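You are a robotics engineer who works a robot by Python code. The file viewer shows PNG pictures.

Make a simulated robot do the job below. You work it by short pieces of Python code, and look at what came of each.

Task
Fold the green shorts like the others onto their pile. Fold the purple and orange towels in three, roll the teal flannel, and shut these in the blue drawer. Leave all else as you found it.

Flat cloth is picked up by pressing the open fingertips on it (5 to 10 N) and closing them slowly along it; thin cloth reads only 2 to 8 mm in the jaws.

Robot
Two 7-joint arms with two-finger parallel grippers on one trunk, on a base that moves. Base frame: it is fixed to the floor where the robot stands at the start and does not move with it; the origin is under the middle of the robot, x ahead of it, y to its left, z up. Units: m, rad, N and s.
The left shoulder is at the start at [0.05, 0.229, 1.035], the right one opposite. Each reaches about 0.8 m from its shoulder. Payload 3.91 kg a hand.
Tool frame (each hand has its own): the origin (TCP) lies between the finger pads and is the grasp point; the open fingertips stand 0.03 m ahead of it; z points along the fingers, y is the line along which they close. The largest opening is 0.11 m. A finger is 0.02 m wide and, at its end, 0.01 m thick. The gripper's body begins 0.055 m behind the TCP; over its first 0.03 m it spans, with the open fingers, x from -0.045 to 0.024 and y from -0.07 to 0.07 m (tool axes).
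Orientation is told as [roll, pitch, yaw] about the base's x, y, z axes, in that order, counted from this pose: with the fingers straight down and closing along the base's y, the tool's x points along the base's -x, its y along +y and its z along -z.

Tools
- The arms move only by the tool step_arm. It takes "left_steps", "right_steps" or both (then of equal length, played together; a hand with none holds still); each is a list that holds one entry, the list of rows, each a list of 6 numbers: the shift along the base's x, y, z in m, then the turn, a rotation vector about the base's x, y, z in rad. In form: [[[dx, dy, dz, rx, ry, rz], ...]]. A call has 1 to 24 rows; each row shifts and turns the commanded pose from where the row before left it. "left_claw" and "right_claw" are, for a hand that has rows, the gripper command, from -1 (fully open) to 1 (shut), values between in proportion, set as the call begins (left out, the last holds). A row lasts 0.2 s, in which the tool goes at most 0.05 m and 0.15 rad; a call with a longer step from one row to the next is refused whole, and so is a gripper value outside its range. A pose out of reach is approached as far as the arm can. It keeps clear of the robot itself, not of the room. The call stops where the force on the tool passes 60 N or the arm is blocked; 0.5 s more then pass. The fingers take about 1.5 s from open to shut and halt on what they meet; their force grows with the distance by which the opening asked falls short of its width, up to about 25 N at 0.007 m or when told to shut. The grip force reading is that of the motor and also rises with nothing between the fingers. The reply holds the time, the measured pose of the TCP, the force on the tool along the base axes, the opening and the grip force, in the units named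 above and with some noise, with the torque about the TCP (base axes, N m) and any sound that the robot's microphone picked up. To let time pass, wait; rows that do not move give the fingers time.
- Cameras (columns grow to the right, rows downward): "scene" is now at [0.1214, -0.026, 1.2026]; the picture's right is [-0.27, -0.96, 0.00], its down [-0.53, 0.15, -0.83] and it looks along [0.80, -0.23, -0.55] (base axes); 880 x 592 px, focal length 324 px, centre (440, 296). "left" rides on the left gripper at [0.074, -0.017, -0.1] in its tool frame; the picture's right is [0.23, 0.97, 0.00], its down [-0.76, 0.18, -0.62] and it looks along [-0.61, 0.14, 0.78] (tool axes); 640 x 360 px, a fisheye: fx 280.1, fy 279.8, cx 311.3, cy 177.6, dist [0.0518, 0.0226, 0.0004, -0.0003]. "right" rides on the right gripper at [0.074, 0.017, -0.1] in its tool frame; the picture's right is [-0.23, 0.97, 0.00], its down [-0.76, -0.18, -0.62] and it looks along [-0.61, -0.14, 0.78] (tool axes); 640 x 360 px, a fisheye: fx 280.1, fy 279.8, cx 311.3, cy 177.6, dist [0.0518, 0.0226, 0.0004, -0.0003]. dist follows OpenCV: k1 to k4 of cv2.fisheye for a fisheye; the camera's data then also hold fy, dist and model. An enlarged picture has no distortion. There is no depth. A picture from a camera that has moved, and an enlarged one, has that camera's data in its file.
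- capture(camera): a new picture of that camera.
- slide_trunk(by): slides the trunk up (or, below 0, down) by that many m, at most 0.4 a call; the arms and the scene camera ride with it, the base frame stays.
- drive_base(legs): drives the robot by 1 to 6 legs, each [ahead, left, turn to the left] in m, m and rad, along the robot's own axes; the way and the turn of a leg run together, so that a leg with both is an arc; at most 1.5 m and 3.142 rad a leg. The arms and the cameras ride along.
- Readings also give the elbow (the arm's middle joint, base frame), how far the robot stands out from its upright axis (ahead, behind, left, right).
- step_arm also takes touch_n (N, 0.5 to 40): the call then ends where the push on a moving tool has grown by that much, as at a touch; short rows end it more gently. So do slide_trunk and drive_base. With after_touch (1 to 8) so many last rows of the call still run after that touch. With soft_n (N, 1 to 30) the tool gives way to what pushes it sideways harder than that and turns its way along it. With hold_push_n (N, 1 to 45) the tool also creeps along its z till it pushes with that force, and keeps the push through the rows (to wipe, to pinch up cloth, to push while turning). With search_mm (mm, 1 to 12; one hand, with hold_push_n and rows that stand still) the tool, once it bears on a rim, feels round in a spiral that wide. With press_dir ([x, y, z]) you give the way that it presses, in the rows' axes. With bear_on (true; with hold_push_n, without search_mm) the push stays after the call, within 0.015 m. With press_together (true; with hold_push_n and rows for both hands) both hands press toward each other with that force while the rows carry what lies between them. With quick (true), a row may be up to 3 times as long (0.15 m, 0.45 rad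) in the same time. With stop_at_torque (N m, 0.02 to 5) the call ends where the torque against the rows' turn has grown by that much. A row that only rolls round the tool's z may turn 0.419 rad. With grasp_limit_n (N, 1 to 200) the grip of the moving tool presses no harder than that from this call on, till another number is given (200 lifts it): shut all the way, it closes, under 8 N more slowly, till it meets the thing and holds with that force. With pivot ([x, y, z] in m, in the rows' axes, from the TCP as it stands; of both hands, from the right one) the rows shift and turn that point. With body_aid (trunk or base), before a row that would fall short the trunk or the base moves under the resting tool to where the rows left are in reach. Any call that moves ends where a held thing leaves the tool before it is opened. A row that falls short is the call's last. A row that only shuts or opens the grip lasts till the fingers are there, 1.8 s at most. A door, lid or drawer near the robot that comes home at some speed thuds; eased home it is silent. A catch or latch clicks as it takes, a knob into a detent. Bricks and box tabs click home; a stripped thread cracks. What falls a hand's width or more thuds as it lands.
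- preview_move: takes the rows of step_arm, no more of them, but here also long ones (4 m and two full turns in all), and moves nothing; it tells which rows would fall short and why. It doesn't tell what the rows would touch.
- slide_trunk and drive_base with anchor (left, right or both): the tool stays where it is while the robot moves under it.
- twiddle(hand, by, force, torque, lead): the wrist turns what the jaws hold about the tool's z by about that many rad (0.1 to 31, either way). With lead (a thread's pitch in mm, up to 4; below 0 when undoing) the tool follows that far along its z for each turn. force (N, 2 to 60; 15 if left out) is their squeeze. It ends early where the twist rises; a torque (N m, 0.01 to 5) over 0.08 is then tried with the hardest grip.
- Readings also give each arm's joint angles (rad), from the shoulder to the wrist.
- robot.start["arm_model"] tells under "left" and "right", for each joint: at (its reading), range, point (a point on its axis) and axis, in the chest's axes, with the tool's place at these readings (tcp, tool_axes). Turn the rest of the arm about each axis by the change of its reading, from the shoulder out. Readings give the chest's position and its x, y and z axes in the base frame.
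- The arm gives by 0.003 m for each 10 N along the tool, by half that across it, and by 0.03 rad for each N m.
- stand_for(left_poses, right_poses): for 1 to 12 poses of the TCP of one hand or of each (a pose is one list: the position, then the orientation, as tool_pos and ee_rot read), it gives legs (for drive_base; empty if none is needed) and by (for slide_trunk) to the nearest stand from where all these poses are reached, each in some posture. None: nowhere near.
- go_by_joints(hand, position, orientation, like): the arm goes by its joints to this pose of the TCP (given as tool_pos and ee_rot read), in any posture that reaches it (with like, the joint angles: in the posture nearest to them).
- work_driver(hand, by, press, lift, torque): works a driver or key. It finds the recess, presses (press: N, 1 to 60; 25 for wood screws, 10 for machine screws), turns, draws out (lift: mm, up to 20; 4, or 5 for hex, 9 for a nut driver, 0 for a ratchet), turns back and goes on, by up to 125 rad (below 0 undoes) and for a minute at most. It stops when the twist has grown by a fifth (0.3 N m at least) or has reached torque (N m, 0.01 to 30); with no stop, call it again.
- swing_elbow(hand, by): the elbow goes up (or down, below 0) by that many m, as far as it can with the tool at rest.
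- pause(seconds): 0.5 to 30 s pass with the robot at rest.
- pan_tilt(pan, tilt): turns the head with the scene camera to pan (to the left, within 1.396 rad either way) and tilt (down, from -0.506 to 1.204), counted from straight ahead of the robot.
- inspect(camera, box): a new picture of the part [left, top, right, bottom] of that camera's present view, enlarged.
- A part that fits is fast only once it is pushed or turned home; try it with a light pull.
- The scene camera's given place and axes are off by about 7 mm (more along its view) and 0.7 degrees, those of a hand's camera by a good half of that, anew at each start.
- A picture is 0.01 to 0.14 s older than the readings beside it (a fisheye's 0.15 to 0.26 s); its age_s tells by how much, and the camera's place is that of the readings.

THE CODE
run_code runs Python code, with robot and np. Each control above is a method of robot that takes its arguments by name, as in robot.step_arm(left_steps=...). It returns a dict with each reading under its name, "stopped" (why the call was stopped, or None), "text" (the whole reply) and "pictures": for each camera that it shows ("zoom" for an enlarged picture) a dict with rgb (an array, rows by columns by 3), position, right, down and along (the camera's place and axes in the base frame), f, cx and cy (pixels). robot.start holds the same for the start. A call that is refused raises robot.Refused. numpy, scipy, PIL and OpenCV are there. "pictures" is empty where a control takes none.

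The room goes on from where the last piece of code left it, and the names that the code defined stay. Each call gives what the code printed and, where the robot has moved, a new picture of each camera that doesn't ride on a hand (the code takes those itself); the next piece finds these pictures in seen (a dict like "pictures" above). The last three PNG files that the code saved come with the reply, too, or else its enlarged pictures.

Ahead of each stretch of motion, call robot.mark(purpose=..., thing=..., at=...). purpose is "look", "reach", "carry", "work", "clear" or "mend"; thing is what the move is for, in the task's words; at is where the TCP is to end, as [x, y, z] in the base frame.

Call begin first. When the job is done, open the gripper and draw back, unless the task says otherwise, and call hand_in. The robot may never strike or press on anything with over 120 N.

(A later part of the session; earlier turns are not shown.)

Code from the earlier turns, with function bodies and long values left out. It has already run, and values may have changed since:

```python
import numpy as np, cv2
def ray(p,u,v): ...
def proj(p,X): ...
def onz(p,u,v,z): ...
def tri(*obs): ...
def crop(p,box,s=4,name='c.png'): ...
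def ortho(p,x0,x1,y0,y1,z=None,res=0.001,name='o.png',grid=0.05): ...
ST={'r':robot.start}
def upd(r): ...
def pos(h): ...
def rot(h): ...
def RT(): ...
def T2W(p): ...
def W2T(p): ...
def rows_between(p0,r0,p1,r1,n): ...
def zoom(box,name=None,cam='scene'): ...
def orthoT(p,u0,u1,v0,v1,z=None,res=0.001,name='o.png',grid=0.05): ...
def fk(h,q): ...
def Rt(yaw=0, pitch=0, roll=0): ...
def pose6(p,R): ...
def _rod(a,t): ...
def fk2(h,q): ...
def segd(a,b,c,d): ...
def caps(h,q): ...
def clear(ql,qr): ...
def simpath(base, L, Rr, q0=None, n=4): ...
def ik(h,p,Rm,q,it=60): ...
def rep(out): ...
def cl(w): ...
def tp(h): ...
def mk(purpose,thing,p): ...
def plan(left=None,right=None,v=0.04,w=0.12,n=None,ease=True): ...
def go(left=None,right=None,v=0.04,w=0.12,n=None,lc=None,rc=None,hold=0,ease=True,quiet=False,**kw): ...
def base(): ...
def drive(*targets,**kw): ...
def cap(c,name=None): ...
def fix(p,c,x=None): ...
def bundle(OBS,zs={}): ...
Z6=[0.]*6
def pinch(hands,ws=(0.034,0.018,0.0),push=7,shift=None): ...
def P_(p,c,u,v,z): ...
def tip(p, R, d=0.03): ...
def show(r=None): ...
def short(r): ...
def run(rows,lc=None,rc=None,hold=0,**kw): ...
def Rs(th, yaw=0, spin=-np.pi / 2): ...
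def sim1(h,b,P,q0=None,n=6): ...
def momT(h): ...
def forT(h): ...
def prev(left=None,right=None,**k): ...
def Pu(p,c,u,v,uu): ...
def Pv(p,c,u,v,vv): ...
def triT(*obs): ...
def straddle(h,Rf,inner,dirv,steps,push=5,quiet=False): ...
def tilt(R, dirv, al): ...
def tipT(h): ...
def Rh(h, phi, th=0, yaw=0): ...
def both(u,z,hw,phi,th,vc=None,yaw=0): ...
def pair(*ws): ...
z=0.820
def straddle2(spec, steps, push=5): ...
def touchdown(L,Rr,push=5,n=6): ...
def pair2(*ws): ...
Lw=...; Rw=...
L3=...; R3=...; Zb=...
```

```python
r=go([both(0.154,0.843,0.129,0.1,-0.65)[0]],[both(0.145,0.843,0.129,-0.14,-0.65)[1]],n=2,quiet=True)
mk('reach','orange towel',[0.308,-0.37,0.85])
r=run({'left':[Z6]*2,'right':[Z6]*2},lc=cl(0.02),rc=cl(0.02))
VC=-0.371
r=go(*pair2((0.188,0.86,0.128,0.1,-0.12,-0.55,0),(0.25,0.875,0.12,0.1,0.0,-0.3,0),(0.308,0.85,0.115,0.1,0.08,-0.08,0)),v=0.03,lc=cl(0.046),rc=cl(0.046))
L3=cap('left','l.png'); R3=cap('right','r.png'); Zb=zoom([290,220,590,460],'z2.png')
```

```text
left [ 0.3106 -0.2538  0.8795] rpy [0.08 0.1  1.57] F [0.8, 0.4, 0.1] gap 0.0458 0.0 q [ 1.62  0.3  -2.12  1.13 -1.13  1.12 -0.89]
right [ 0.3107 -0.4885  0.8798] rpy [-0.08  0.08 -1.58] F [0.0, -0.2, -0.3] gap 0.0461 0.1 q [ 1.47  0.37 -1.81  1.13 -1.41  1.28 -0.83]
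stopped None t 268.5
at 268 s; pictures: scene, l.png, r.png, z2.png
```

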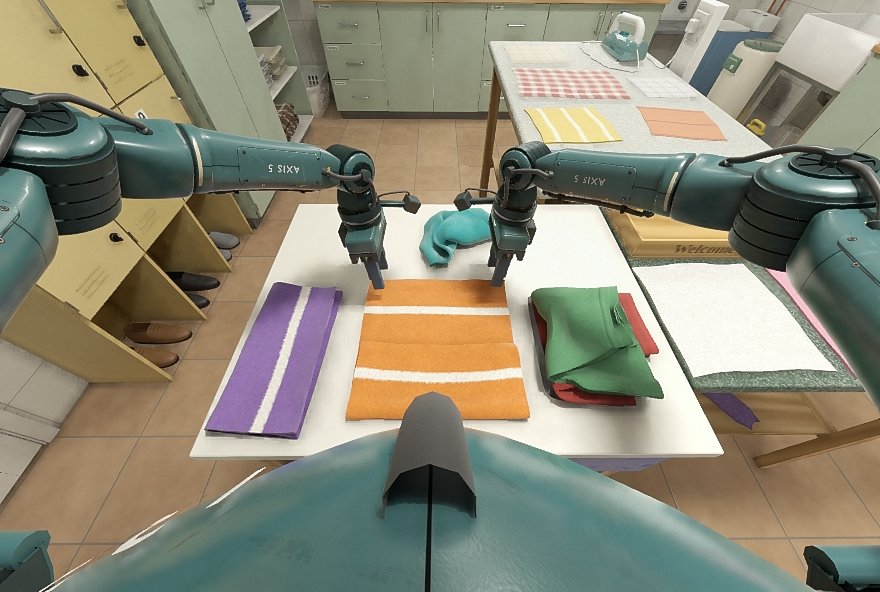

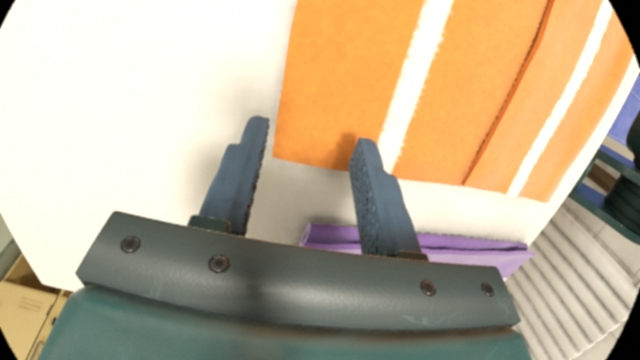

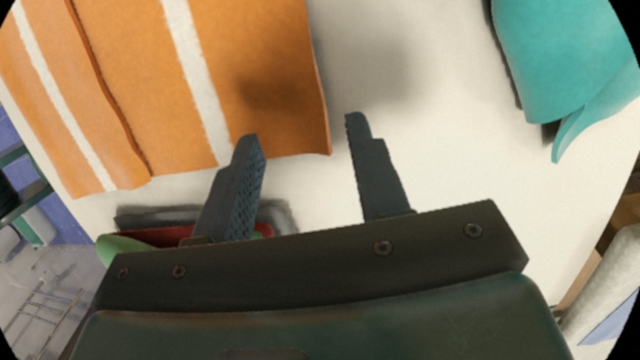

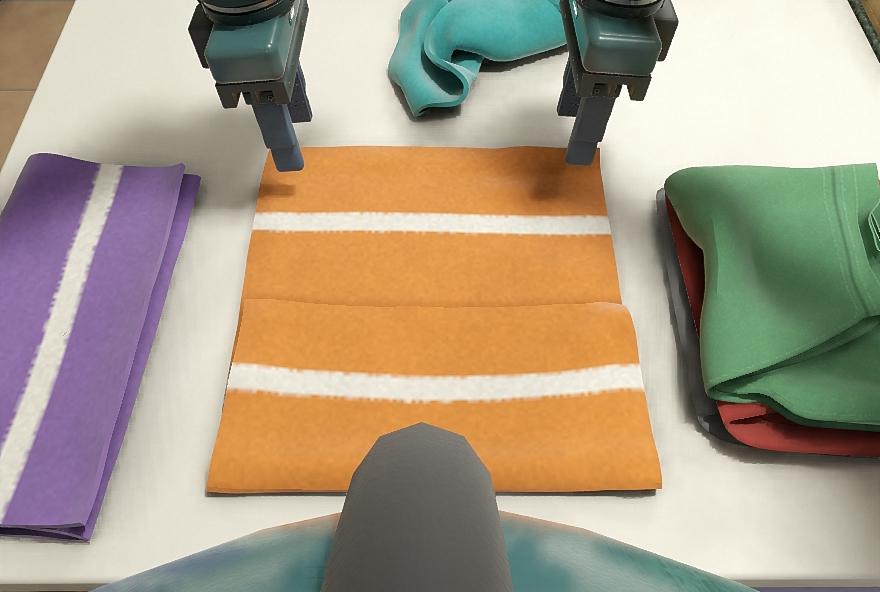

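```python
print(P_(L3,'left',273,155,z),P_(R3,'right',331,152,z))
r=go(*pair((0.308,0.832,0.115,0.09,-0.08)),n=2,quiet=True)
touchdown(*pair((0.308,0.812,0.115,0.09,-0.08)))
dv=[1,0,0]
r=straddle2({h:(Rh(h,0.09),dv) for h in ('left','right')},[(0.036,0.1,0.036),(0.026,0.13,0.026),(0.016,0.17,0.016),(0.007,0.2,0.0)])
L3=cap('left','l.png'); R3=cap('right','r.png')
assert min(r['left_finger_gap'],r['right_finger_gap'])>0.002
mk('work','orange towel',[0.06,-0.371,0.87])
r=go(*pair((0.278,0.858,0.115,0.09,0.0),(0.250,0.892,0.115,0.09,0.25)),v=0.022,quiet=True)
b=base(); drive((b[0]-0.122,b[1],b[2]))
for ph,th in ((0.08,0.75),(0.05,0.68),(0.05,0.6)):
    Lw,Rw=pair((0.099,0.875,0.115,0.08,th*0.7),(0.080,0.850,0.115,ph,th))
    L2w,R2w=pair((0.035,0.862,0.115,ph,th-0.13))
    if prev(Lw+L2w,Rw+R2w):
        r=go(Lw,Rw,v=0.02); Zb=zoom([310,220,570,410],'z2.png'); break
```

```text
[ 0.3263 -0.2292  0.82  ] [ 0.3192 -0.5144  0.82  ]
left [ 0.3074 -0.256   0.8228] [1.2332 0.5738 3.2   ] [-0.0348  0.1062  0.01  ]
right [ 0.3077 -0.4861  0.8192] [-1.445 -0.502  5.   ] [-0.0314 -0.0649  0.01  ]
[('left', 0.0362, 1.8, np.float64(0.8229), 4.6), ('right', 0.0365, 1.8, np.float64(0.8196), 4.9)] None
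[('left', 0.0246, 1.4, np.float64(0.823), 6.0), ('right', 0.0252, 1.6, np.float64(0.8193), 5.5)] None
[('left', 0.0154, 1.8, np.float64(0.823), 4.7), ('right', 0.0162, 2.8, np.float64(0.8196), 6.0)] None
[('left', 0.0061, 13.0, np.float64(0.8226), 4.3), ('right', 0.0064, 2.8, np.float64(0.8193), 6.1)] None
base [-0.3563 -0.3696  0.002   1.1883] None 278.4
8 rows: every row is in reach
left [ 0.0601 -0.2539  0.8721] rpy [-0.75  0.06  1.51] F [0.9, -1.2, 0.1] gap 0.0046 24.8 q [ 1.57  0.56 -2.26  2.19 -2.83  1.22  0.52]
right [ 0.0599 -0.4888  0.8724] rpy [ 0.75  0.06 -1.51] F [0.2, 1.1, -0.3] gap 0.0035 24.7 q [ 1.48  0.63 -2.17  2.2  -2.86  1.25  0.43]
stopped None t 280.8
at 281 s; pictures: scene, l.png, r.png, z2.png
```

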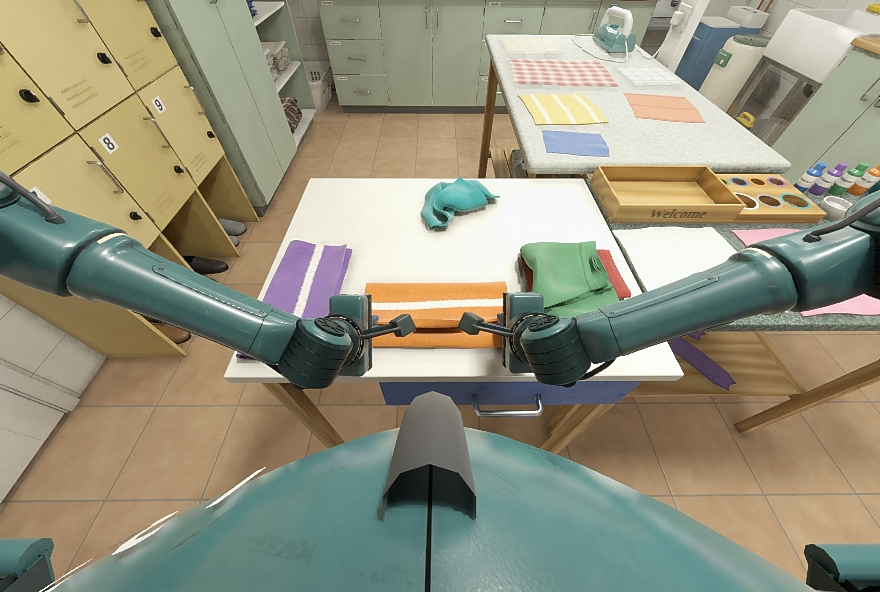

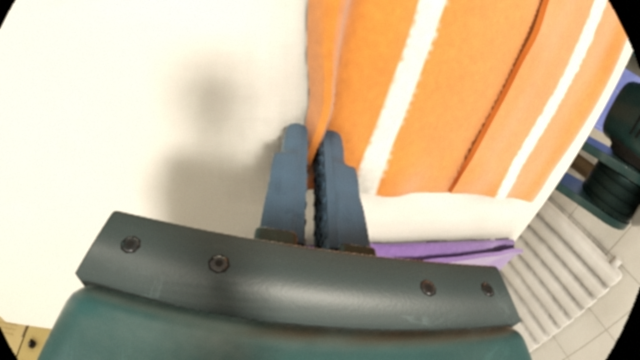

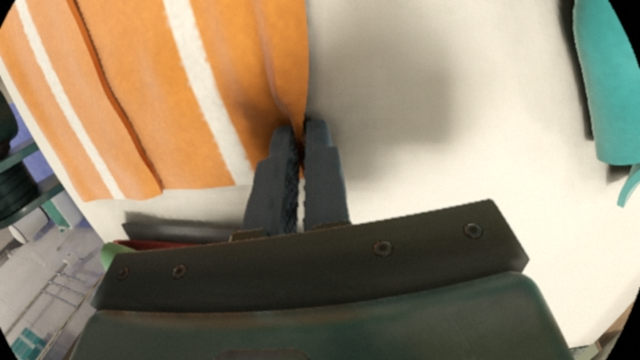

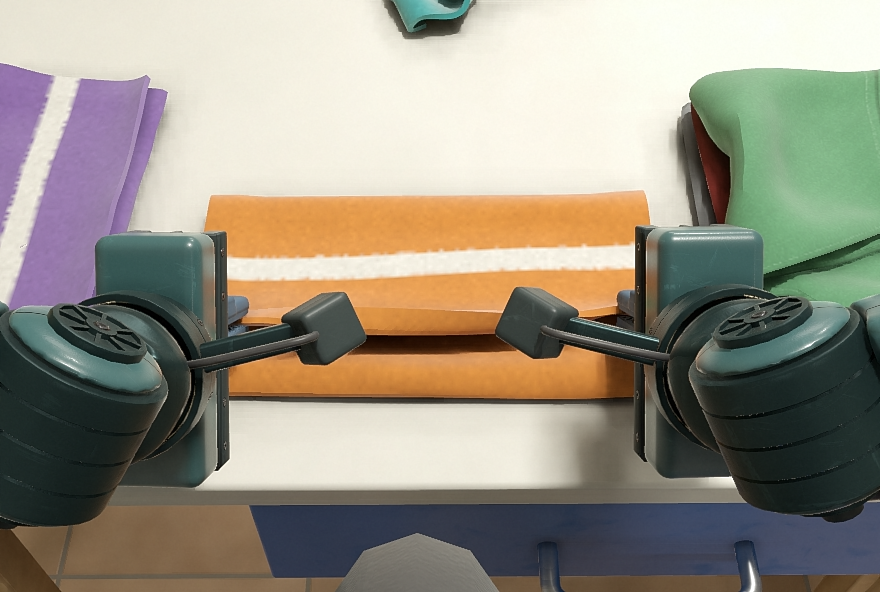

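```python
sl=P_(Zb,'scene',235,268,0.838); sr=P_(Zb,'scene',630,254,0.838); af=P_(Zb,'scene',400,395,0.824)
print(sl,sr,af,'Bfold',P_(Zb,'scene',215,196,0.836),P_(Zb,'scene',640,192,0.836))
dl=float(np.clip(af[0]+0.002+0.080-sl[0],-0.015,0.01)); dr=float(np.clip(af[0]+0.002+0.080-sr[0],-0.015,0.01)); print(dl,dr)
r=go([both(0.080+dl,0.849,0.115,0.08,0.72)[0]],[both(0.080+dr,0.849,0.115,0.08,0.72)[1]],n=2,quiet=True)
mk('clear','orange towel',[0.05,-0.371,0.97])
r=go([both(0.080+dl,0.855,0.115,0.08,0.70)[0]],[both(0.080+dr,0.855,0.115,0.08,0.70)[1]],n=2,hold=1,lc=cl(0.03),rc=cl(0.03),quiet=True)
r=go(*pair((0.03,0.861,0.115,0.08,0.6),(0.02,0.91,0.13,0.1,0.35),(0.04,0.99,0.17,0.1,0.1)),v=0.03)
Zb=zoom([330,240,540,380],'z2.png')
```

```text
[ 0.1246 -0.2534  0.838 ] [ 0.134 -0.493  0.838] [ 0.045  -0.3536  0.824 ] Bfold [ 0.1837 -0.2334  0.836 ] [ 0.1859 -0.5064  0.836 ]
0.0023465507061599666 -0.007046774588559401
left [ 0.0371 -0.1979  1.0203] rpy [-0.1   0.1   1.56] F [1.3, 0.1, -0.2] gap 0.0296 0.1 q [ 2.08  0.84 -2.09  2.13 -1.41  1.16 -0.39]
right [ 0.0365 -0.5435  1.0196] rpy [ 0.1   0.1  -1.56] F [0.0, 0.0, -0.3] gap 0.0296 0.1 q [ 1.96  0.9  -1.95  2.13 -1.46  1.25 -0.38]
stopped None t 285.0
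at 285 s; pictures: scene, z2.png
```

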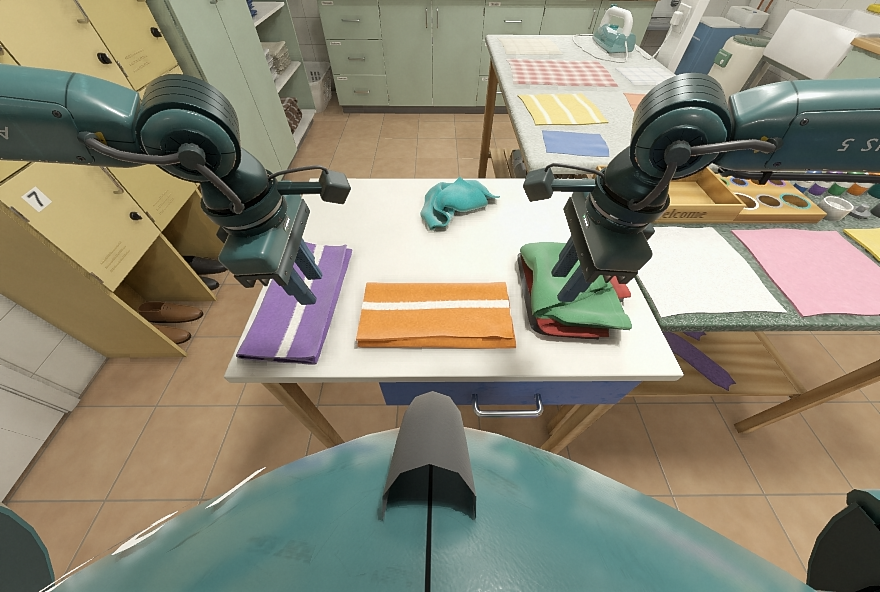

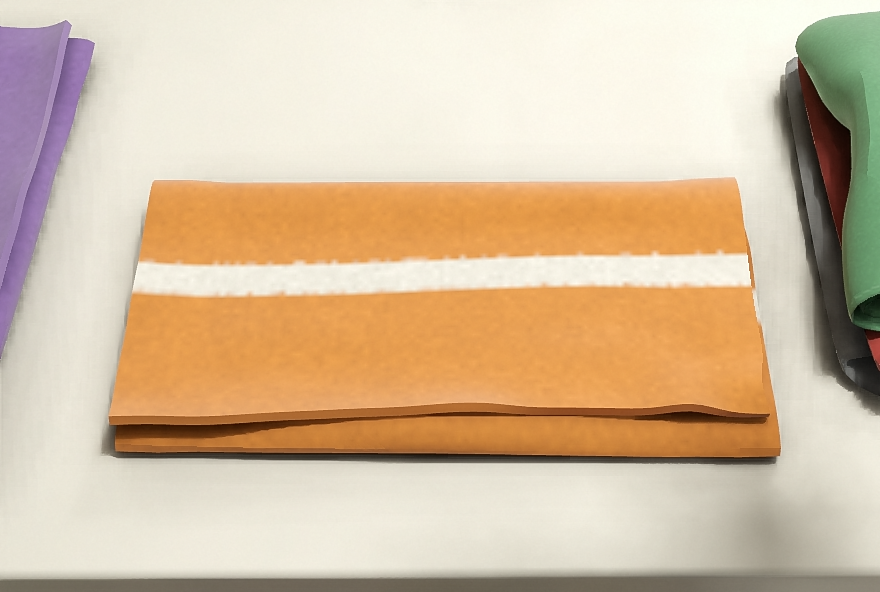

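```python
Zt0=zoom([405,165,515,240],'z3.png')
mk('reach','teal flannel',[0.46,-0.51,0.87])
drive((-0.215,-0.37,0.0)); show()
S6=cap('scene')
c=proj(fix(S6,'scene'),T2W([0.47,-0.42,0.83])); print(c)
Zt=zoom([c[0]-55,c[1]-40,c[0]+55,c[1]+40],'z1.png')
R3=cap('right'); c=proj(fix(R3,'right'),T2W([0.47,-0.42,0.83])); print(c)
L3=cap('left'); c=proj(fix(L3,'left'),T2W([0.47,-0.42,0.83])); print(c)
orthoT(fix(Zt,'scene'),0.33,0.62,-0.58,-0.28,z=0.825,res=0.0004,name='o.png');
```

```text
base [-0.2147 -0.3697  0.002   1.1886] None 286.7
left [ 0.1813 -0.1988  1.0196] rpy [-0.1   0.1   1.56] F [1.2, 0.4, 0.1] gap 0.0296 0.1 q [ 2.08  0.84 -2.09  2.13 -1.41  1.16 -0.39]
right [ 0.1813 -0.5439  1.0193] rpy [ 0.1   0.1  -1.56] F [0.2, -0.2, -0.2] gap 0.0296 0.1 q [ 1.95  0.89 -1.95  2.13 -1.46  1.25 -0.38]
stopped None t 286.7
[457.5714 237.222 ]
[518.1962 -61.3962]
[ 111.307  -146.0283]
at 287 s; pictures: scene, z3.png, z1.png, o.png
```

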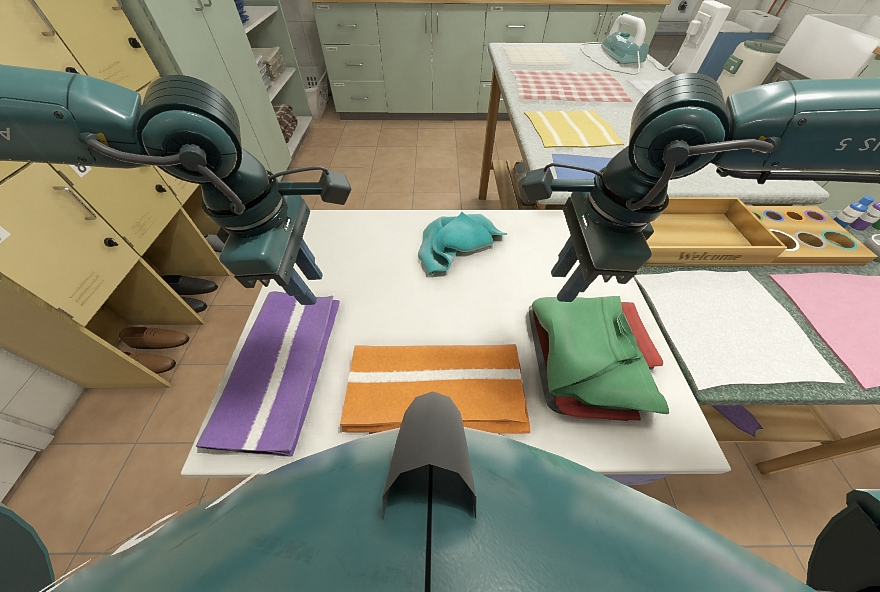

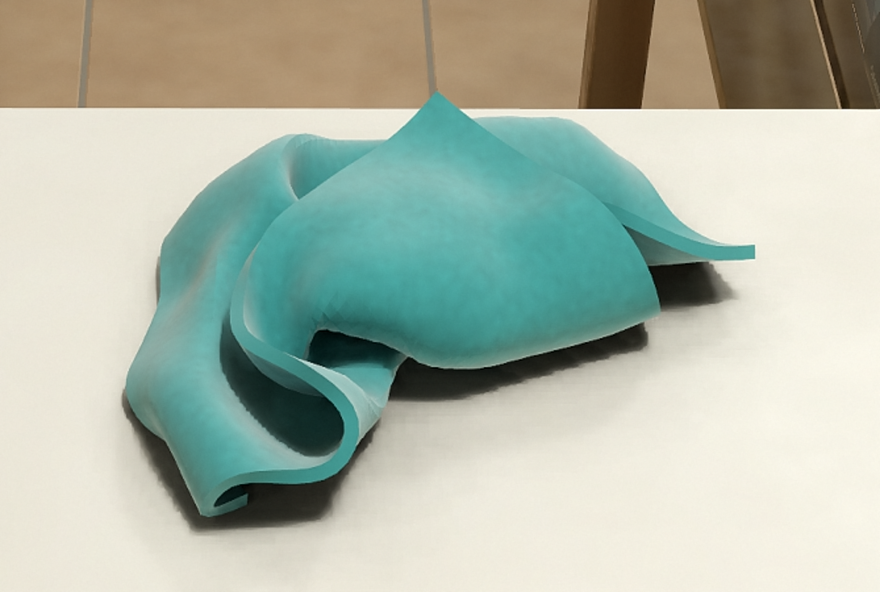

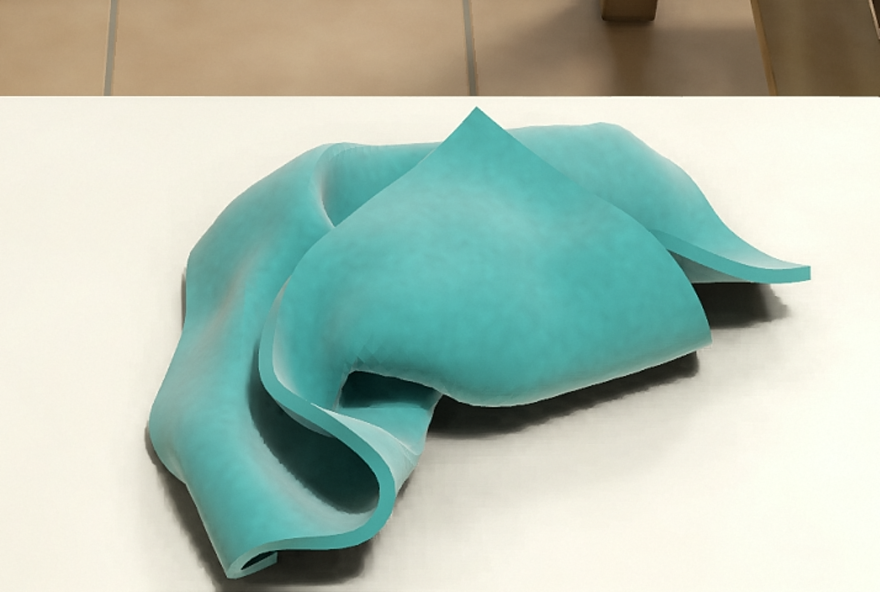

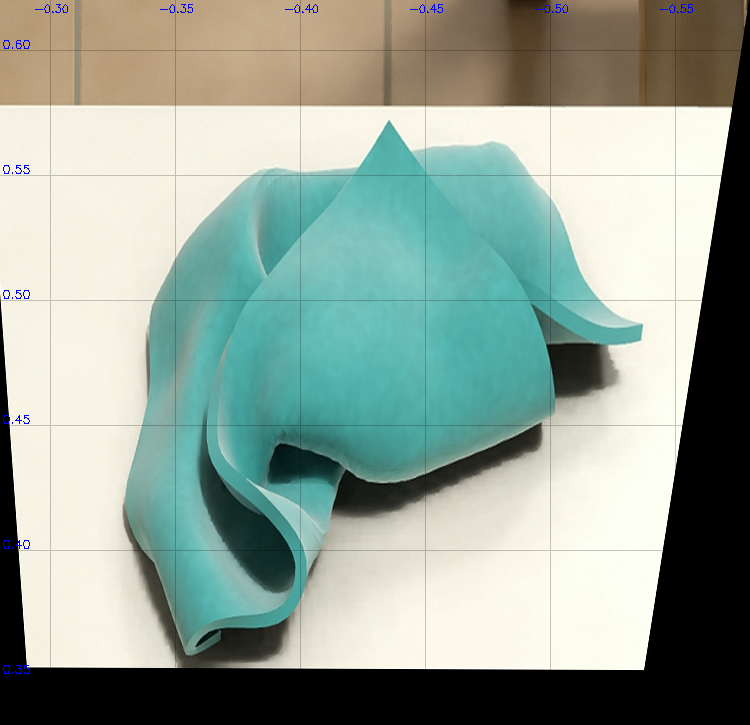

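```python
show()
S=cap('scene','s.png')
Lc=cap('left','l.png')
Rc=cap('right','r.png')
try:
    print('T1',triT((Zt,'scene',810,272),(Zt0,'scene',755,252)))
    print('T2',triT((Zt,'scene',477,107),(Zt0,'scene',437,93)))
except Exception as e: print(e)
```

```text
left [ 0.1813 -0.1988  1.0196] rpy [-0.1   0.1   1.56] F [1.2, 0.4, 0.1] gap 0.0296 0.1 q [ 2.08  0.84 -2.09  2.13 -1.41  1.16 -0.39]
right [ 0.1813 -0.5439  1.0193] rpy [ 0.1   0.1  -1.56] F [0.2, -0.2, -0.2] gap 0.0296 0.1 q [ 1.95  0.89 -1.95  2.13 -1.46  1.25 -0.38]
stopped None t 286.7
T1 (array([ 0.4798, -0.5349,  0.8316]), array([0.0004, 0.0004]))
T2 (array([ 0.5149, -0.4305,  0.8676]), array([0.0003, 0.0003]))
at 287 s; pictures: s.png, l.png, r.png
```

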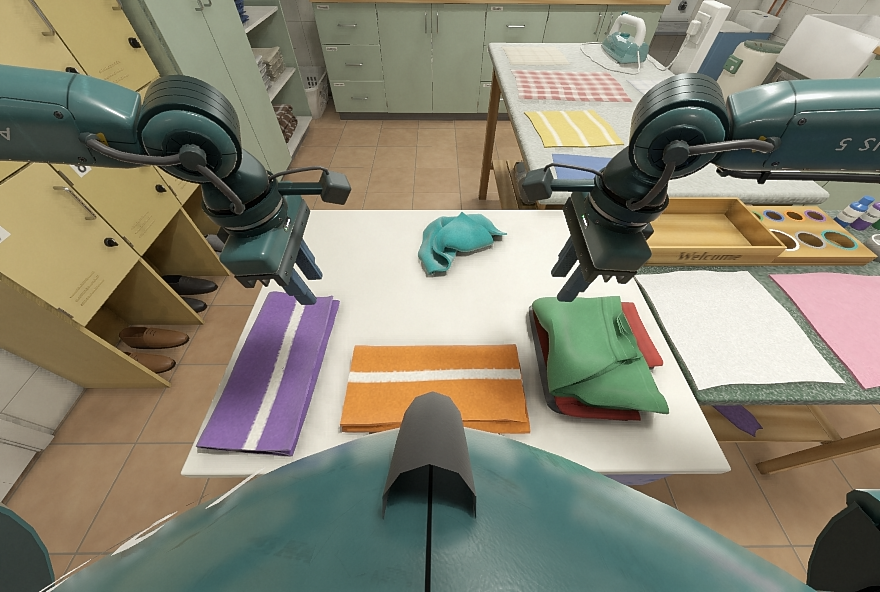

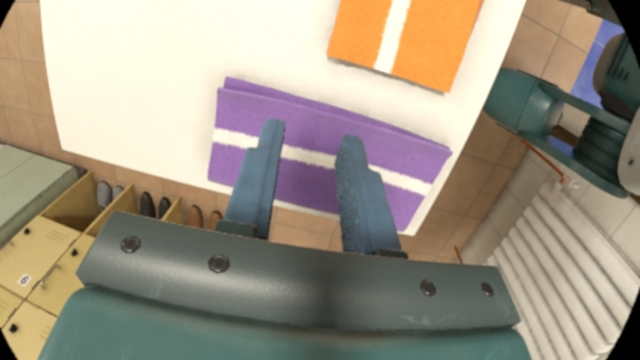

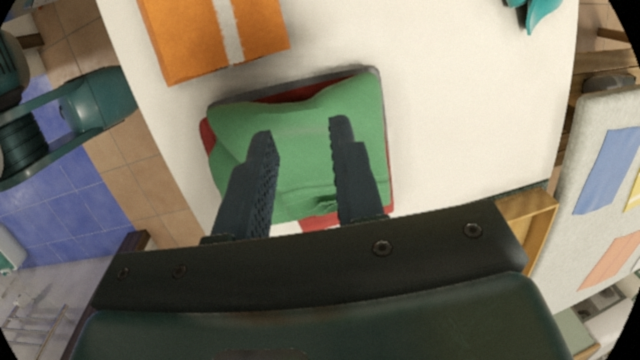

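```python
Z=zoom([400,195,530,285],'z.png')
Zr=zoom([480,0,600,68],'zr.png',cam='right')
orthoT(fix(S,'scene'),0.0,0.6,-0.8,0.0,z=0.82,res=0.001,name='o.png');
```

```text
at 287 s; pictures: z.png, zr.png, o.png
```

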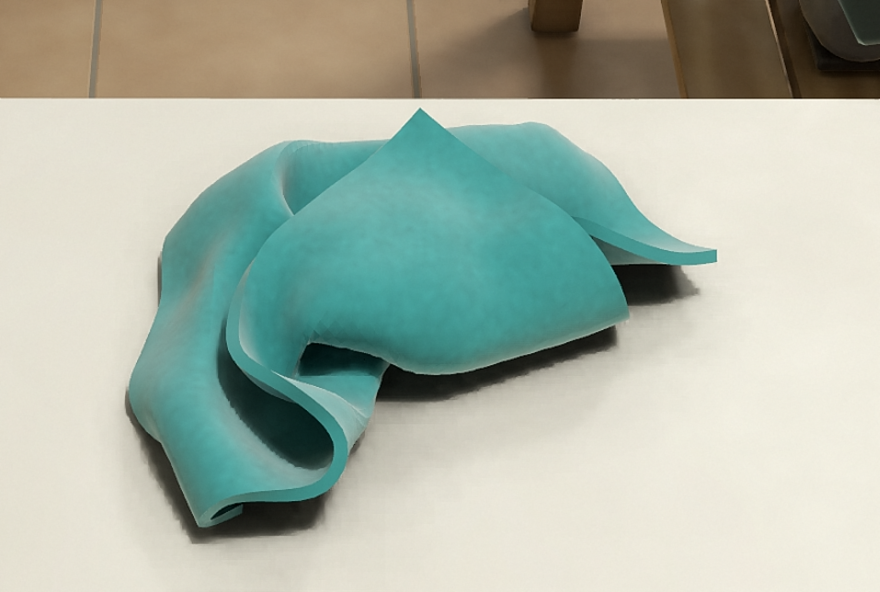

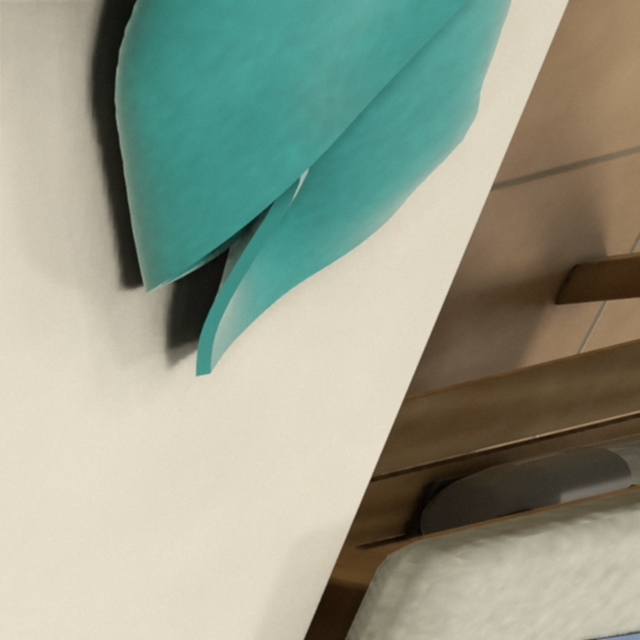

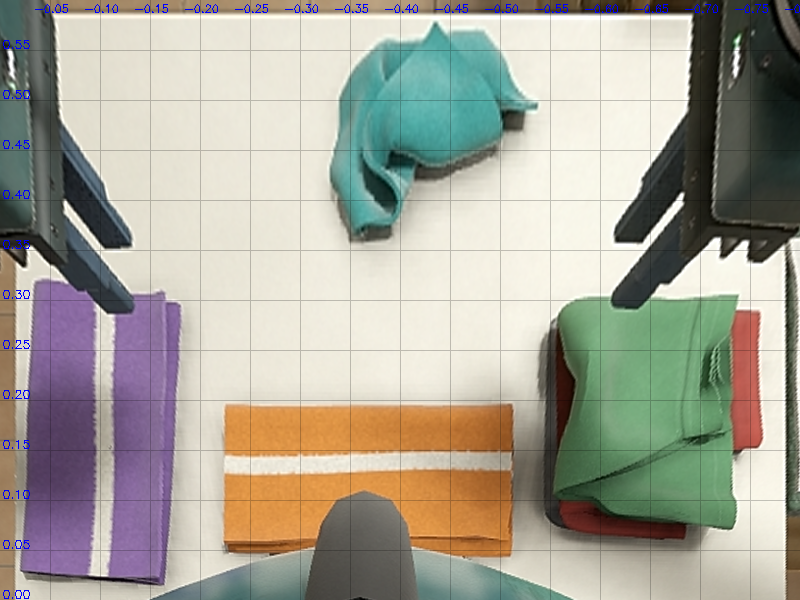

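```python
m=robot.start['arm_model']
for h in ('left','right'):
    print(h,[ (np.round(j['range'],2).tolist()) for j in (m[h]['joints'] if 'joints' in m[h] else m[h])] if not isinstance(m[h],dict) or 'joints' in m[h] else {k:m[h][k] for k in m[h]})
print([k for k in ST['r'] if k!='pictures'])
print(base(), ST['r'].get('chest_pos'))
```

```text
left {'at': [2.16997, 0.31084, -1.7106, 1.40499, -1.02014, 1.71269, -2.04343], 'range': [[-1.15192, 2.96706], [-0.40143, 2.56563], [-2.56563, 2.56563], [0.03491, 2.51327], [-2.86234, 2.86234], [-2.00713, 2.00713], [-3.00197, 3.00197]], 'point': [[0.05, 0.1646, 0.0], [0.05, 0.229, 0.0], [0.1231, 0.2574, 0.0499], [0.3003, 0.3049, 0.1676], [0.3583, 0.2297, 0.1918], [0.4509, 0.0503, 0.221], [0.4511, 0.0502, 0.166]], 'axis': [[0.0, -1.0, 0.0], [-0.564, 0.0, 0.8258], [-0.7862, -0.3058, -0.537], [0.5233, 0.1327, -0.8417], [-0.4539, 0.8794, -0.1435], [0.8884, 0.4591, 0.003], [-0.0036, 0.0005, 1.0]], 'slides': [False, False, False, False, False, False, False], 'tcp': [0.4516, 0.0502, 0.031], 'tool_axes': [[-1.0, -0.0043, -0.0036], [-0.0043, 1.0, -0.0005], [0.0036, -0.0005, -1.0]]}
right {'at': [2.27748, 1.20026, -1.86611, 2.24606, -1.15366, 1.69925, -2.09946], 'range': [[-1.15192, 2.96706], [-0.40143, 2.56563], [-2.56563, 2.56563], [0.03491, 2.51327], [-2.86234, 2.86234], [-2.00713, 2.00713], [-3.00197, 3.00197]], 'point': [[0.05, -0.1646, 0.0], [0.05, -0.229, 0.0], [0.0756, -0.3157, 0.0219], [0.1527, -0.511, 0.08], [0.2163, -0.4394, 0.1009], [0.3193, -0.2653, 0.1279], [0.3197, -0.2653, 0.0729]], 'axis': [[0.0, -1.0, 0.0], [0.6493, 0.0, -0.7605], [0.2754, -0.9321, 0.2351], [-0.4149, 0.1054, 0.9037], [0.5047, 0.8531, 0.1322], [-0.8603, 0.5098, -0.0061], [0.0074, 0.0004, -1.0]], 'slides': [False, False, False, False, False, False, False], 'tcp':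 [0.3207, -0.2652, -0.0621], 'tool_axes': [[-1.0, 0.0063, -0.0074], [0.0063, 1.0, 0.0005], [0.0074, 0.0004, -1.0]]}
['stopped', 'text', 't', 'left_tool_pos', 'left_ee_rot', 'left_ft_force', 'left_moment', 'left_finger_gap', 'left_finger_force', 'left_joint angles', 'left_elbow', 'right_tool_pos', 'right_ee_rot', 'right_ft_force', 'right_moment', 'right_finger_gap', 'right_finger_force', 'right_joint angles', 'right_elbow', 'trunk travel left (down, up)', 'robot x, y, heading', 'stands out', 'chest position', 'chest axes', 'head pan, tilt', 'stops so far']
[-0.2147 -0.3697  0.002   1.1886] None
at 287 s; pictures: none, as the robot has not moved
```

```python
print(ST['r']['stands out'], ST['r']['trunk travel left (down, up)'])
b=base()
T1=np.array([0.480,-0.535,0.8316])
for cz in (1.188,1.12):
  for th,yaw in ((0.5,-0.35),(0.65,-0.35)):
    Rg=Rs(th,yaw,np.pi)
    print('cz',cz,'th',th)
    sim1('right',(b[0],b[1],0,cz),[tip([0.35,-0.53,0.95],Rs(th*0.6,yaw,np.pi*0.75)),tip([0.47,-0.525,0.87],Rg),tip([0.484,-0.528,0.82],Rg),tip([0.40,-0.48,1.05],Rs(0.5,0,np.pi*1.2)),tip([0.33,-0.45,1.27],Rh('right',0.3,0.35,-0.6))])
print(np.round((RT().inv()*Rh('right',0,0,0)).apply([-1,0,0]),2), np.round((RT().inv()*Rs(0,0,np.pi)).apply([-1,0,0]),2), np.round((RT().inv()*Rs(0,0,-np.pi/2)).apply([-1,0,0]),2))
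```

```text
[0.45, 0.3, 0.52, 0.52] [-0.409, 0.094]
cz 1.188 th 0.5
  err 0.000 clr 0.19 [ 1.79  0.52 -1.97  1.55 -1.68  1.23  2.2 ] elb [ 0.32 -0.37  0.05] wr [ 0.5  -0.14 -0.03]
  err 0.000 clr 0.22 [ 1.56  0.22 -2.06  0.95 -1.8   0.96  1.29] elb [ 0.36 -0.28 -0.01] wr [ 0.59 -0.12 -0.12]
  err 0.000 clr 0.23 [ 1.42  0.12 -2.05  0.7  -1.78  0.88  1.18] elb [ 0.36 -0.25 -0.05] wr [ 0.6  -0.12 -0.17]
  err 0.000 clr 0.16 [ 1.97  0.42 -1.98  1.48 -1.63  1.11  0.46] elb [ 0.32 -0.34  0.1 ] wr [ 0.51 -0.11  0.06]
  err 0.000 clr 0.21 [ 2.29  0.37 -1.74  1.33 -1.28  1.51 -0.08] elb [ 0.28 -0.32  0.19] wr [ 0.45 -0.09  0.28]
cz 1.188 th 0.65
  err 0.000 clr 0.18 [ 1.75  0.54 -1.93  1.63 -1.83  1.25  2.3 ] elb [ 0.32 -0.37  0.04] wr [ 0.49 -0.13 -0.03]
  err 0.000 clr 0.21 [ 1.57  0.24 -2.11  1.09 -2.05  0.94  1.54] elb [ 0.36 -0.29 -0.01] wr [ 0.56 -0.11 -0.14]
  err 0.000 clr 0.22 [ 1.44  0.16 -2.12  0.87 -2.05  0.84  1.48] elb [ 0.35 -0.26 -0.05] wr [ 0.57 -0.11 -0.19]
  err 0.000 clr 0.16 [ 1.98  0.42 -2.    1.48 -1.62  1.1   0.46] elb [ 0.32 -0.34  0.11] wr [ 0.51 -0.11  0.06]
  err 0.000 clr 0.21 [ 2.3   0.37 -1.76  1.33 -1.27  1.5  -0.08] elb [ 0.27 -0.32  0.19] wr [ 0.45 -0.09  0.28]
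cz 1.12 th 0.5
  err 0.000 clr 0.21 [ 1.94  0.51 -1.97  1.55 -1.54  1.3   2.14] elb [ 0.31 -0.36  0.09] wr [ 0.5  -0.14  0.04]
  err 0.000 clr 0.22 [ 1.7   0.25 -2.06  1.04 -1.72  1.05  1.26] elb [ 0.35 -0.29  0.03] wr [ 0.59 -0.12 -0.06]
  err 0.000 clr 0.23 [ 1.58  0.19 -2.07  0.87 -1.73  0.97  1.2 ] elb [ 0.36 -0.27 -0.01] wr [ 0.6  -0.12 -0.11]
  err 0.000 clr 0.17 [ 2.06  0.41 -1.92  1.41 -1.52  1.22  0.37] elb [ 0.31 -0.34  0.13] wr [ 0.51 -0.11  0.12]
  err 0.000 clr 0.24 [ 2.35  0.27 -1.7   1.07 -1.24  1.65 -0.21] elb [ 0.27 -0.29  0.21] wr [ 0.45 -0.09  0.35]
cz 1.12 th 0.65
  err 0.000 clr 0.19 [ 1.92  0.54 -1.94  1.63 -1.68  1.31  2.24] elb [ 0.31 -0.37  0.09] wr [ 0.49 -0.13  0.03]
  err 0.000 clr 0.20 [ 1.72  0.28 -2.1   1.18 -1.94  1.01  1.49] elb [ 0.35 -0.3   0.03] wr [ 0.56 -0.11 -0.07]
  err 0.000 clr 0.21 [ 1.6   0.22 -2.12  1.03 -1.97  0.92  1.47] elb [ 0.36 -0.28 -0.  ] wr [ 0.57 -0.11 -0.12]
  err 0.000 clr 0.17 [ 2.07  0.41 -1.94  1.41 -1.51  1.21  0.37] elb [ 0.31 -0.33  0.13] wr [ 0.51 -0.11  0.12]
  err 0.000 clr 0.24 [ 2.36  0.27 -1.71  1.07 -1.22  1.64 -0.21] elb [ 0.27 -0.29  0.21] wr [ 0.45 -0.09  0.35]
[-0.  1.  0.] [ 1. -0.  0.] [-0.  1.  0.]
at 287 s; pictures: none, as the robot has not moved
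```

```python
Rg=Rs(0.55,-0.35,-np.pi)
W=[tip([0.36,-0.535,0.955],Rs(0.36,-0.2,-np.pi*0.8)),tip([0.468,-0.526,0.878],Rg)]
mk('reach','teal flannel',tip([0.484,-0.53,0.82],Rg)[0])
if prev(None,W):
    go(None,W,rc=cl(0.046))
    Rc=cap('right','r.png'); Z=zoom([400,170,560,280],'z.png')
```

```text
19 rows: every row is in reach
left [ 0.1814 -0.1988  1.02  ] rpy [-0.1   0.1   1.56] F [1.5, 0.0, 0.0] gap 0.0296 0.0 q [ 2.08  0.84 -2.09  2.13 -1.41  1.16 -0.39]
right [ 0.4526 -0.5206  0.9038] rpy [0.   0.55 2.8 ] F [0.0, -0.2, -0.3] gap 0.0455 0.1 q [ 1.54  0.26 -1.98  1.03 -1.96  1.    1.36]
stopped None t 291.2
at 291 s; pictures: scene, r.png, z.png
```

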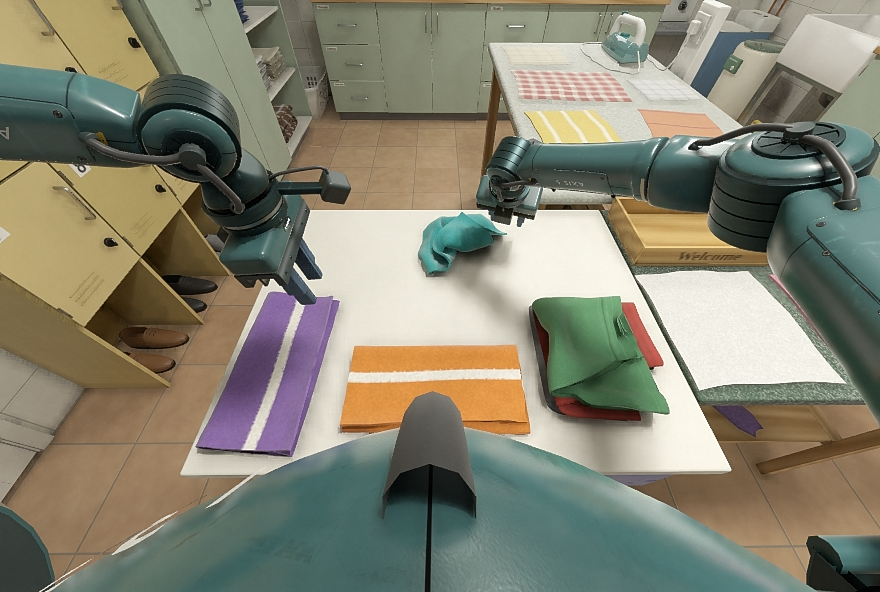

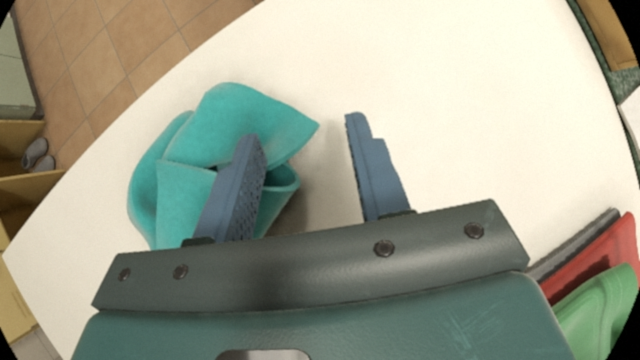

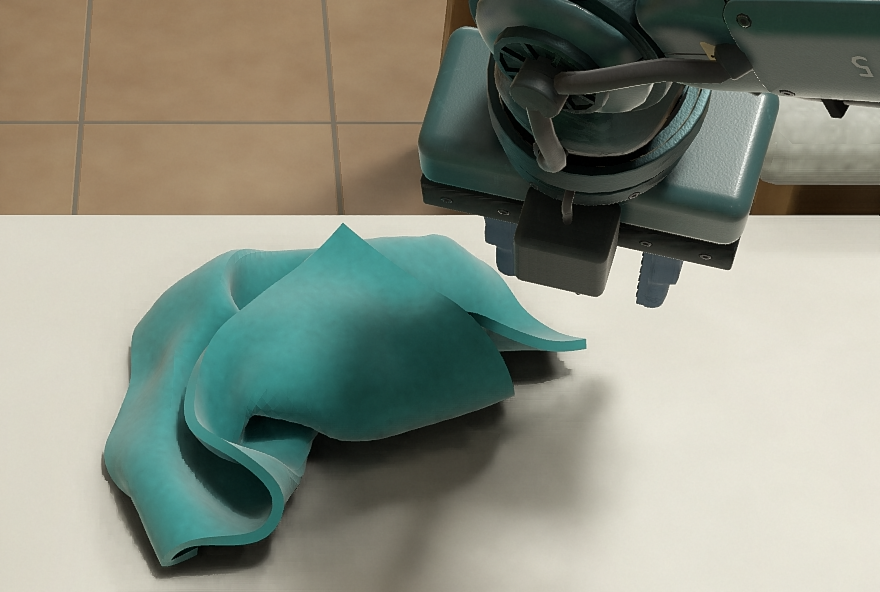

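```python
print('T1',triT((Rc,'right',319,125),(Z,'scene',585,341)))
print('T2',triT((Rc,'right',158,160),(Z,'scene',343,225)))
print('fold',triT((Rc,'right',300,183),(Z,'scene',513,392)))
for px,z in (((300,147),0.836),((272,167),0.84),((290,105),0.824),((260,91),0.825),((228,83),0.835)):
    print(px,P_(Rc,'right',*px,z))
orthoT(fix(Rc,'right'),0.40,0.60,-0.60,-0.36,z=0.828,res=0.0004,name='o.png',grid=0.02);
```

```text
T1 (array([ 0.4712, -0.5341,  0.8396]), array([0.0023, 0.0023]))
T2 (array([ 0.5085, -0.4315,  0.8691]), array([0.0027, 0.0027]))
fold (array([ 0.4437, -0.5012,  0.8355]), array([0.0025, 0.0025]))
(300, 147) [ 0.4645 -0.5169  0.836 ]
(272, 167) [ 0.4626 -0.4933  0.84  ]
(290, 105) [ 0.496  -0.5249  0.824 ]
(260, 91) [ 0.5175 -0.5111  0.825 ]
(228, 83) [ 0.5337 -0.4953  0.835 ]
at 291 s; pictures: o.png
```

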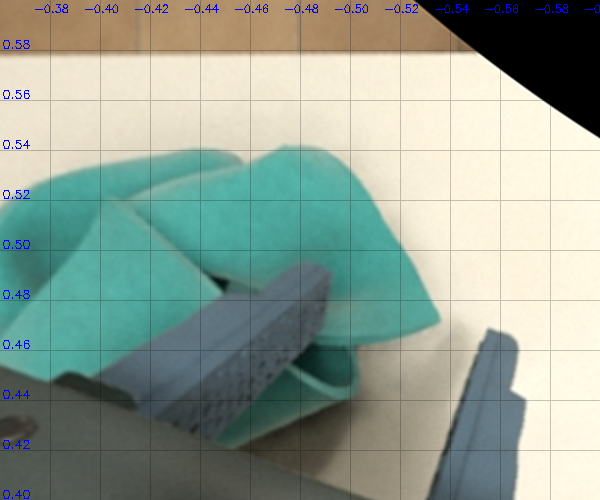

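```python
yaw=-0.38; Rg=Rs(0.55,yaw,-np.pi); dv=np.array([np.sin(yaw),-np.cos(yaw),0]); print(dv)
inner=np.array([0.493,-0.509,0.0]); c=inner+0.023*dv
R1=tilt(Rg,dv,0.08)
mk('reach','teal flannel',tip([c[0],c[1],0.823],R1)[0])
Wp=[tip([c[0]-0.002,c[1],0.848],R1),tip([c[0],c[1],0.834],R1)]
if prev(None,Wp+[tip([c[0],c[1],0.815],R1)]):
    go(None,Wp,v=0.02,quiet=True)
    touchdown(None,[tip([c[0],c[1],0.818],R1)],push=5,n=4)
    Rc=cap('right','r.png')
```

```text
[-0.3709 -0.9287  0.    ]
4 rows: every row is in reach
right [ 0.4838 -0.5308  0.8229] [-0.9189  0.0752  5.6   ] [-0.0847  0.0287 -0.01  ]
at 295 s; pictures: scene, r.png
```

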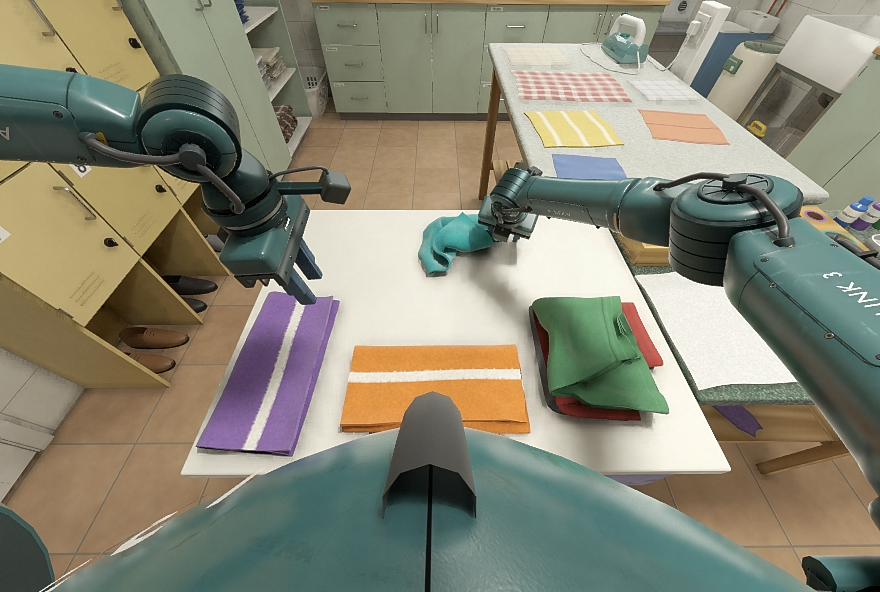

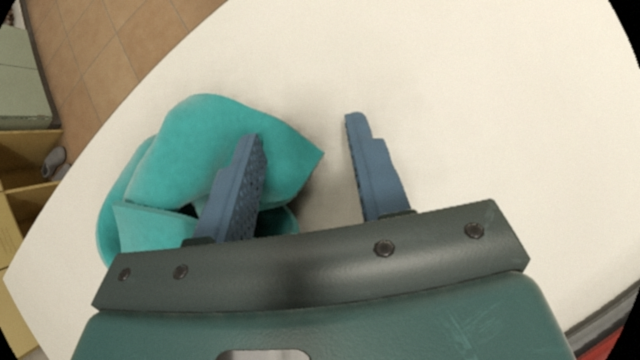

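```python
straddle2({'right':(Rg,dv)},[(0.031,0.1,0.031),(0.016,0.14,0.016),(0.005,0.16,0.0)],push=4)
Rc=cap('right','r.png')
```

```text
[('right', 0.031, 0.8, np.float64(0.8228), 4.5)] None
[('right', 0.0142, 0.1, np.float64(0.8229), 3.9)] None
[('right', 0.0052, 7.6, np.float64(0.8233), 3.8)] None
at 297 s; pictures: scene, r.png
```

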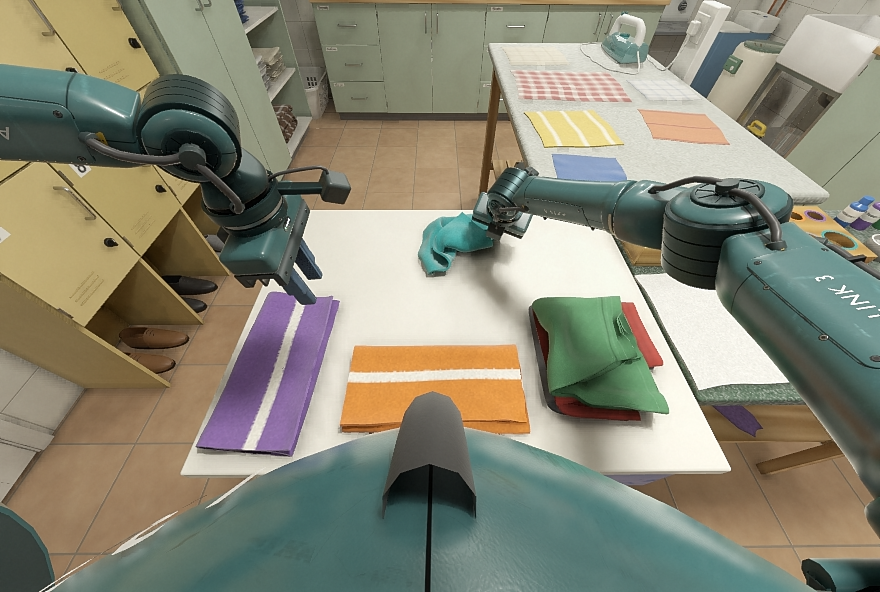

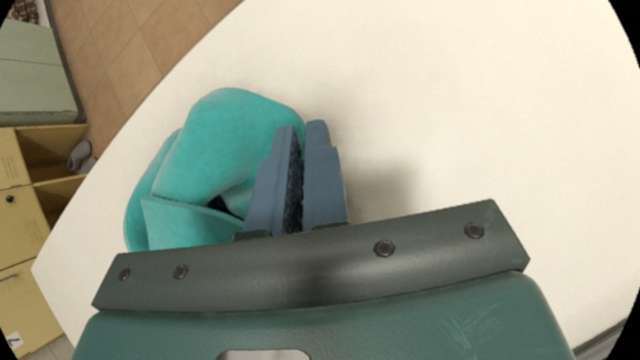

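```python
Zr=zoom([230,90,370,230],'zr.png',cam='right'); show()
```

```text
left [ 0.1812 -0.199   1.0199] rpy [-0.1   0.1   1.56] F [1.0, 0.3, 0.0] gap 0.0296 0.1 q [ 2.08  0.84 -2.09  2.13 -1.41  1.16 -0.39]
right [ 0.4749 -0.5104  0.8486] rpy [-0.19  0.54  2.66] F [-0.7, -1.4, 3.8] gap 0.0052 7.6 q [ 1.39  0.2  -1.93  0.8  -1.96  0.79  1.34]
stopped None t 297.5
at 297 s; pictures: zr.png
```

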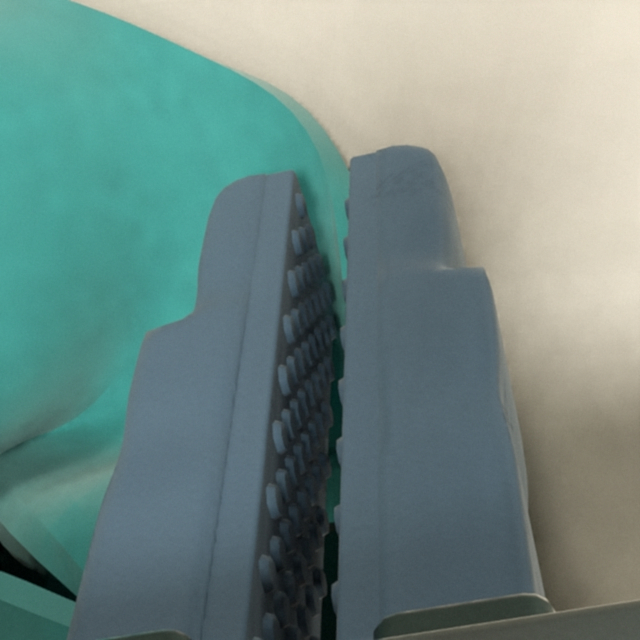

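```python
W=[tip([0.478,-0.505,0.87],Rs(0.55,-0.35,-np.pi)),tip([0.43,-0.48,1.03],Rs(0.5,-0.3,-np.pi*0.93)),tip([0.36,-0.46,1.26],Rh('right',0.3,0.35,-0.6))]
mk('work','teal flannel',W[-1][0])
if prev(None,W):
    go(None,W,rc=1.0,hold=3)
    Z=zoom([330,20,620,300],'z.png'); Lc=cap('left','l.png')
```

```text
17 rows: every row is in reach
left [ 0.1815 -0.199   1.0198] rpy [-0.1   0.1   1.56] F [0.9, 0.1, 0.2] gap 0.0296 0.0 q [ 2.08  0.84 -2.09  2.13 -1.41  1.16 -0.39]
right [ 0.3466 -0.4611  1.2846] rpy [ 0.37  0.28 -2.06] F [0.0, -0.3, -0.7] gap 0.0038 3.3 q [ 2.13  0.36 -1.58  1.24 -1.45  1.58 -0.13]
stopped None t 301.5
at 302 s; pictures: scene, z.png, l.png
```

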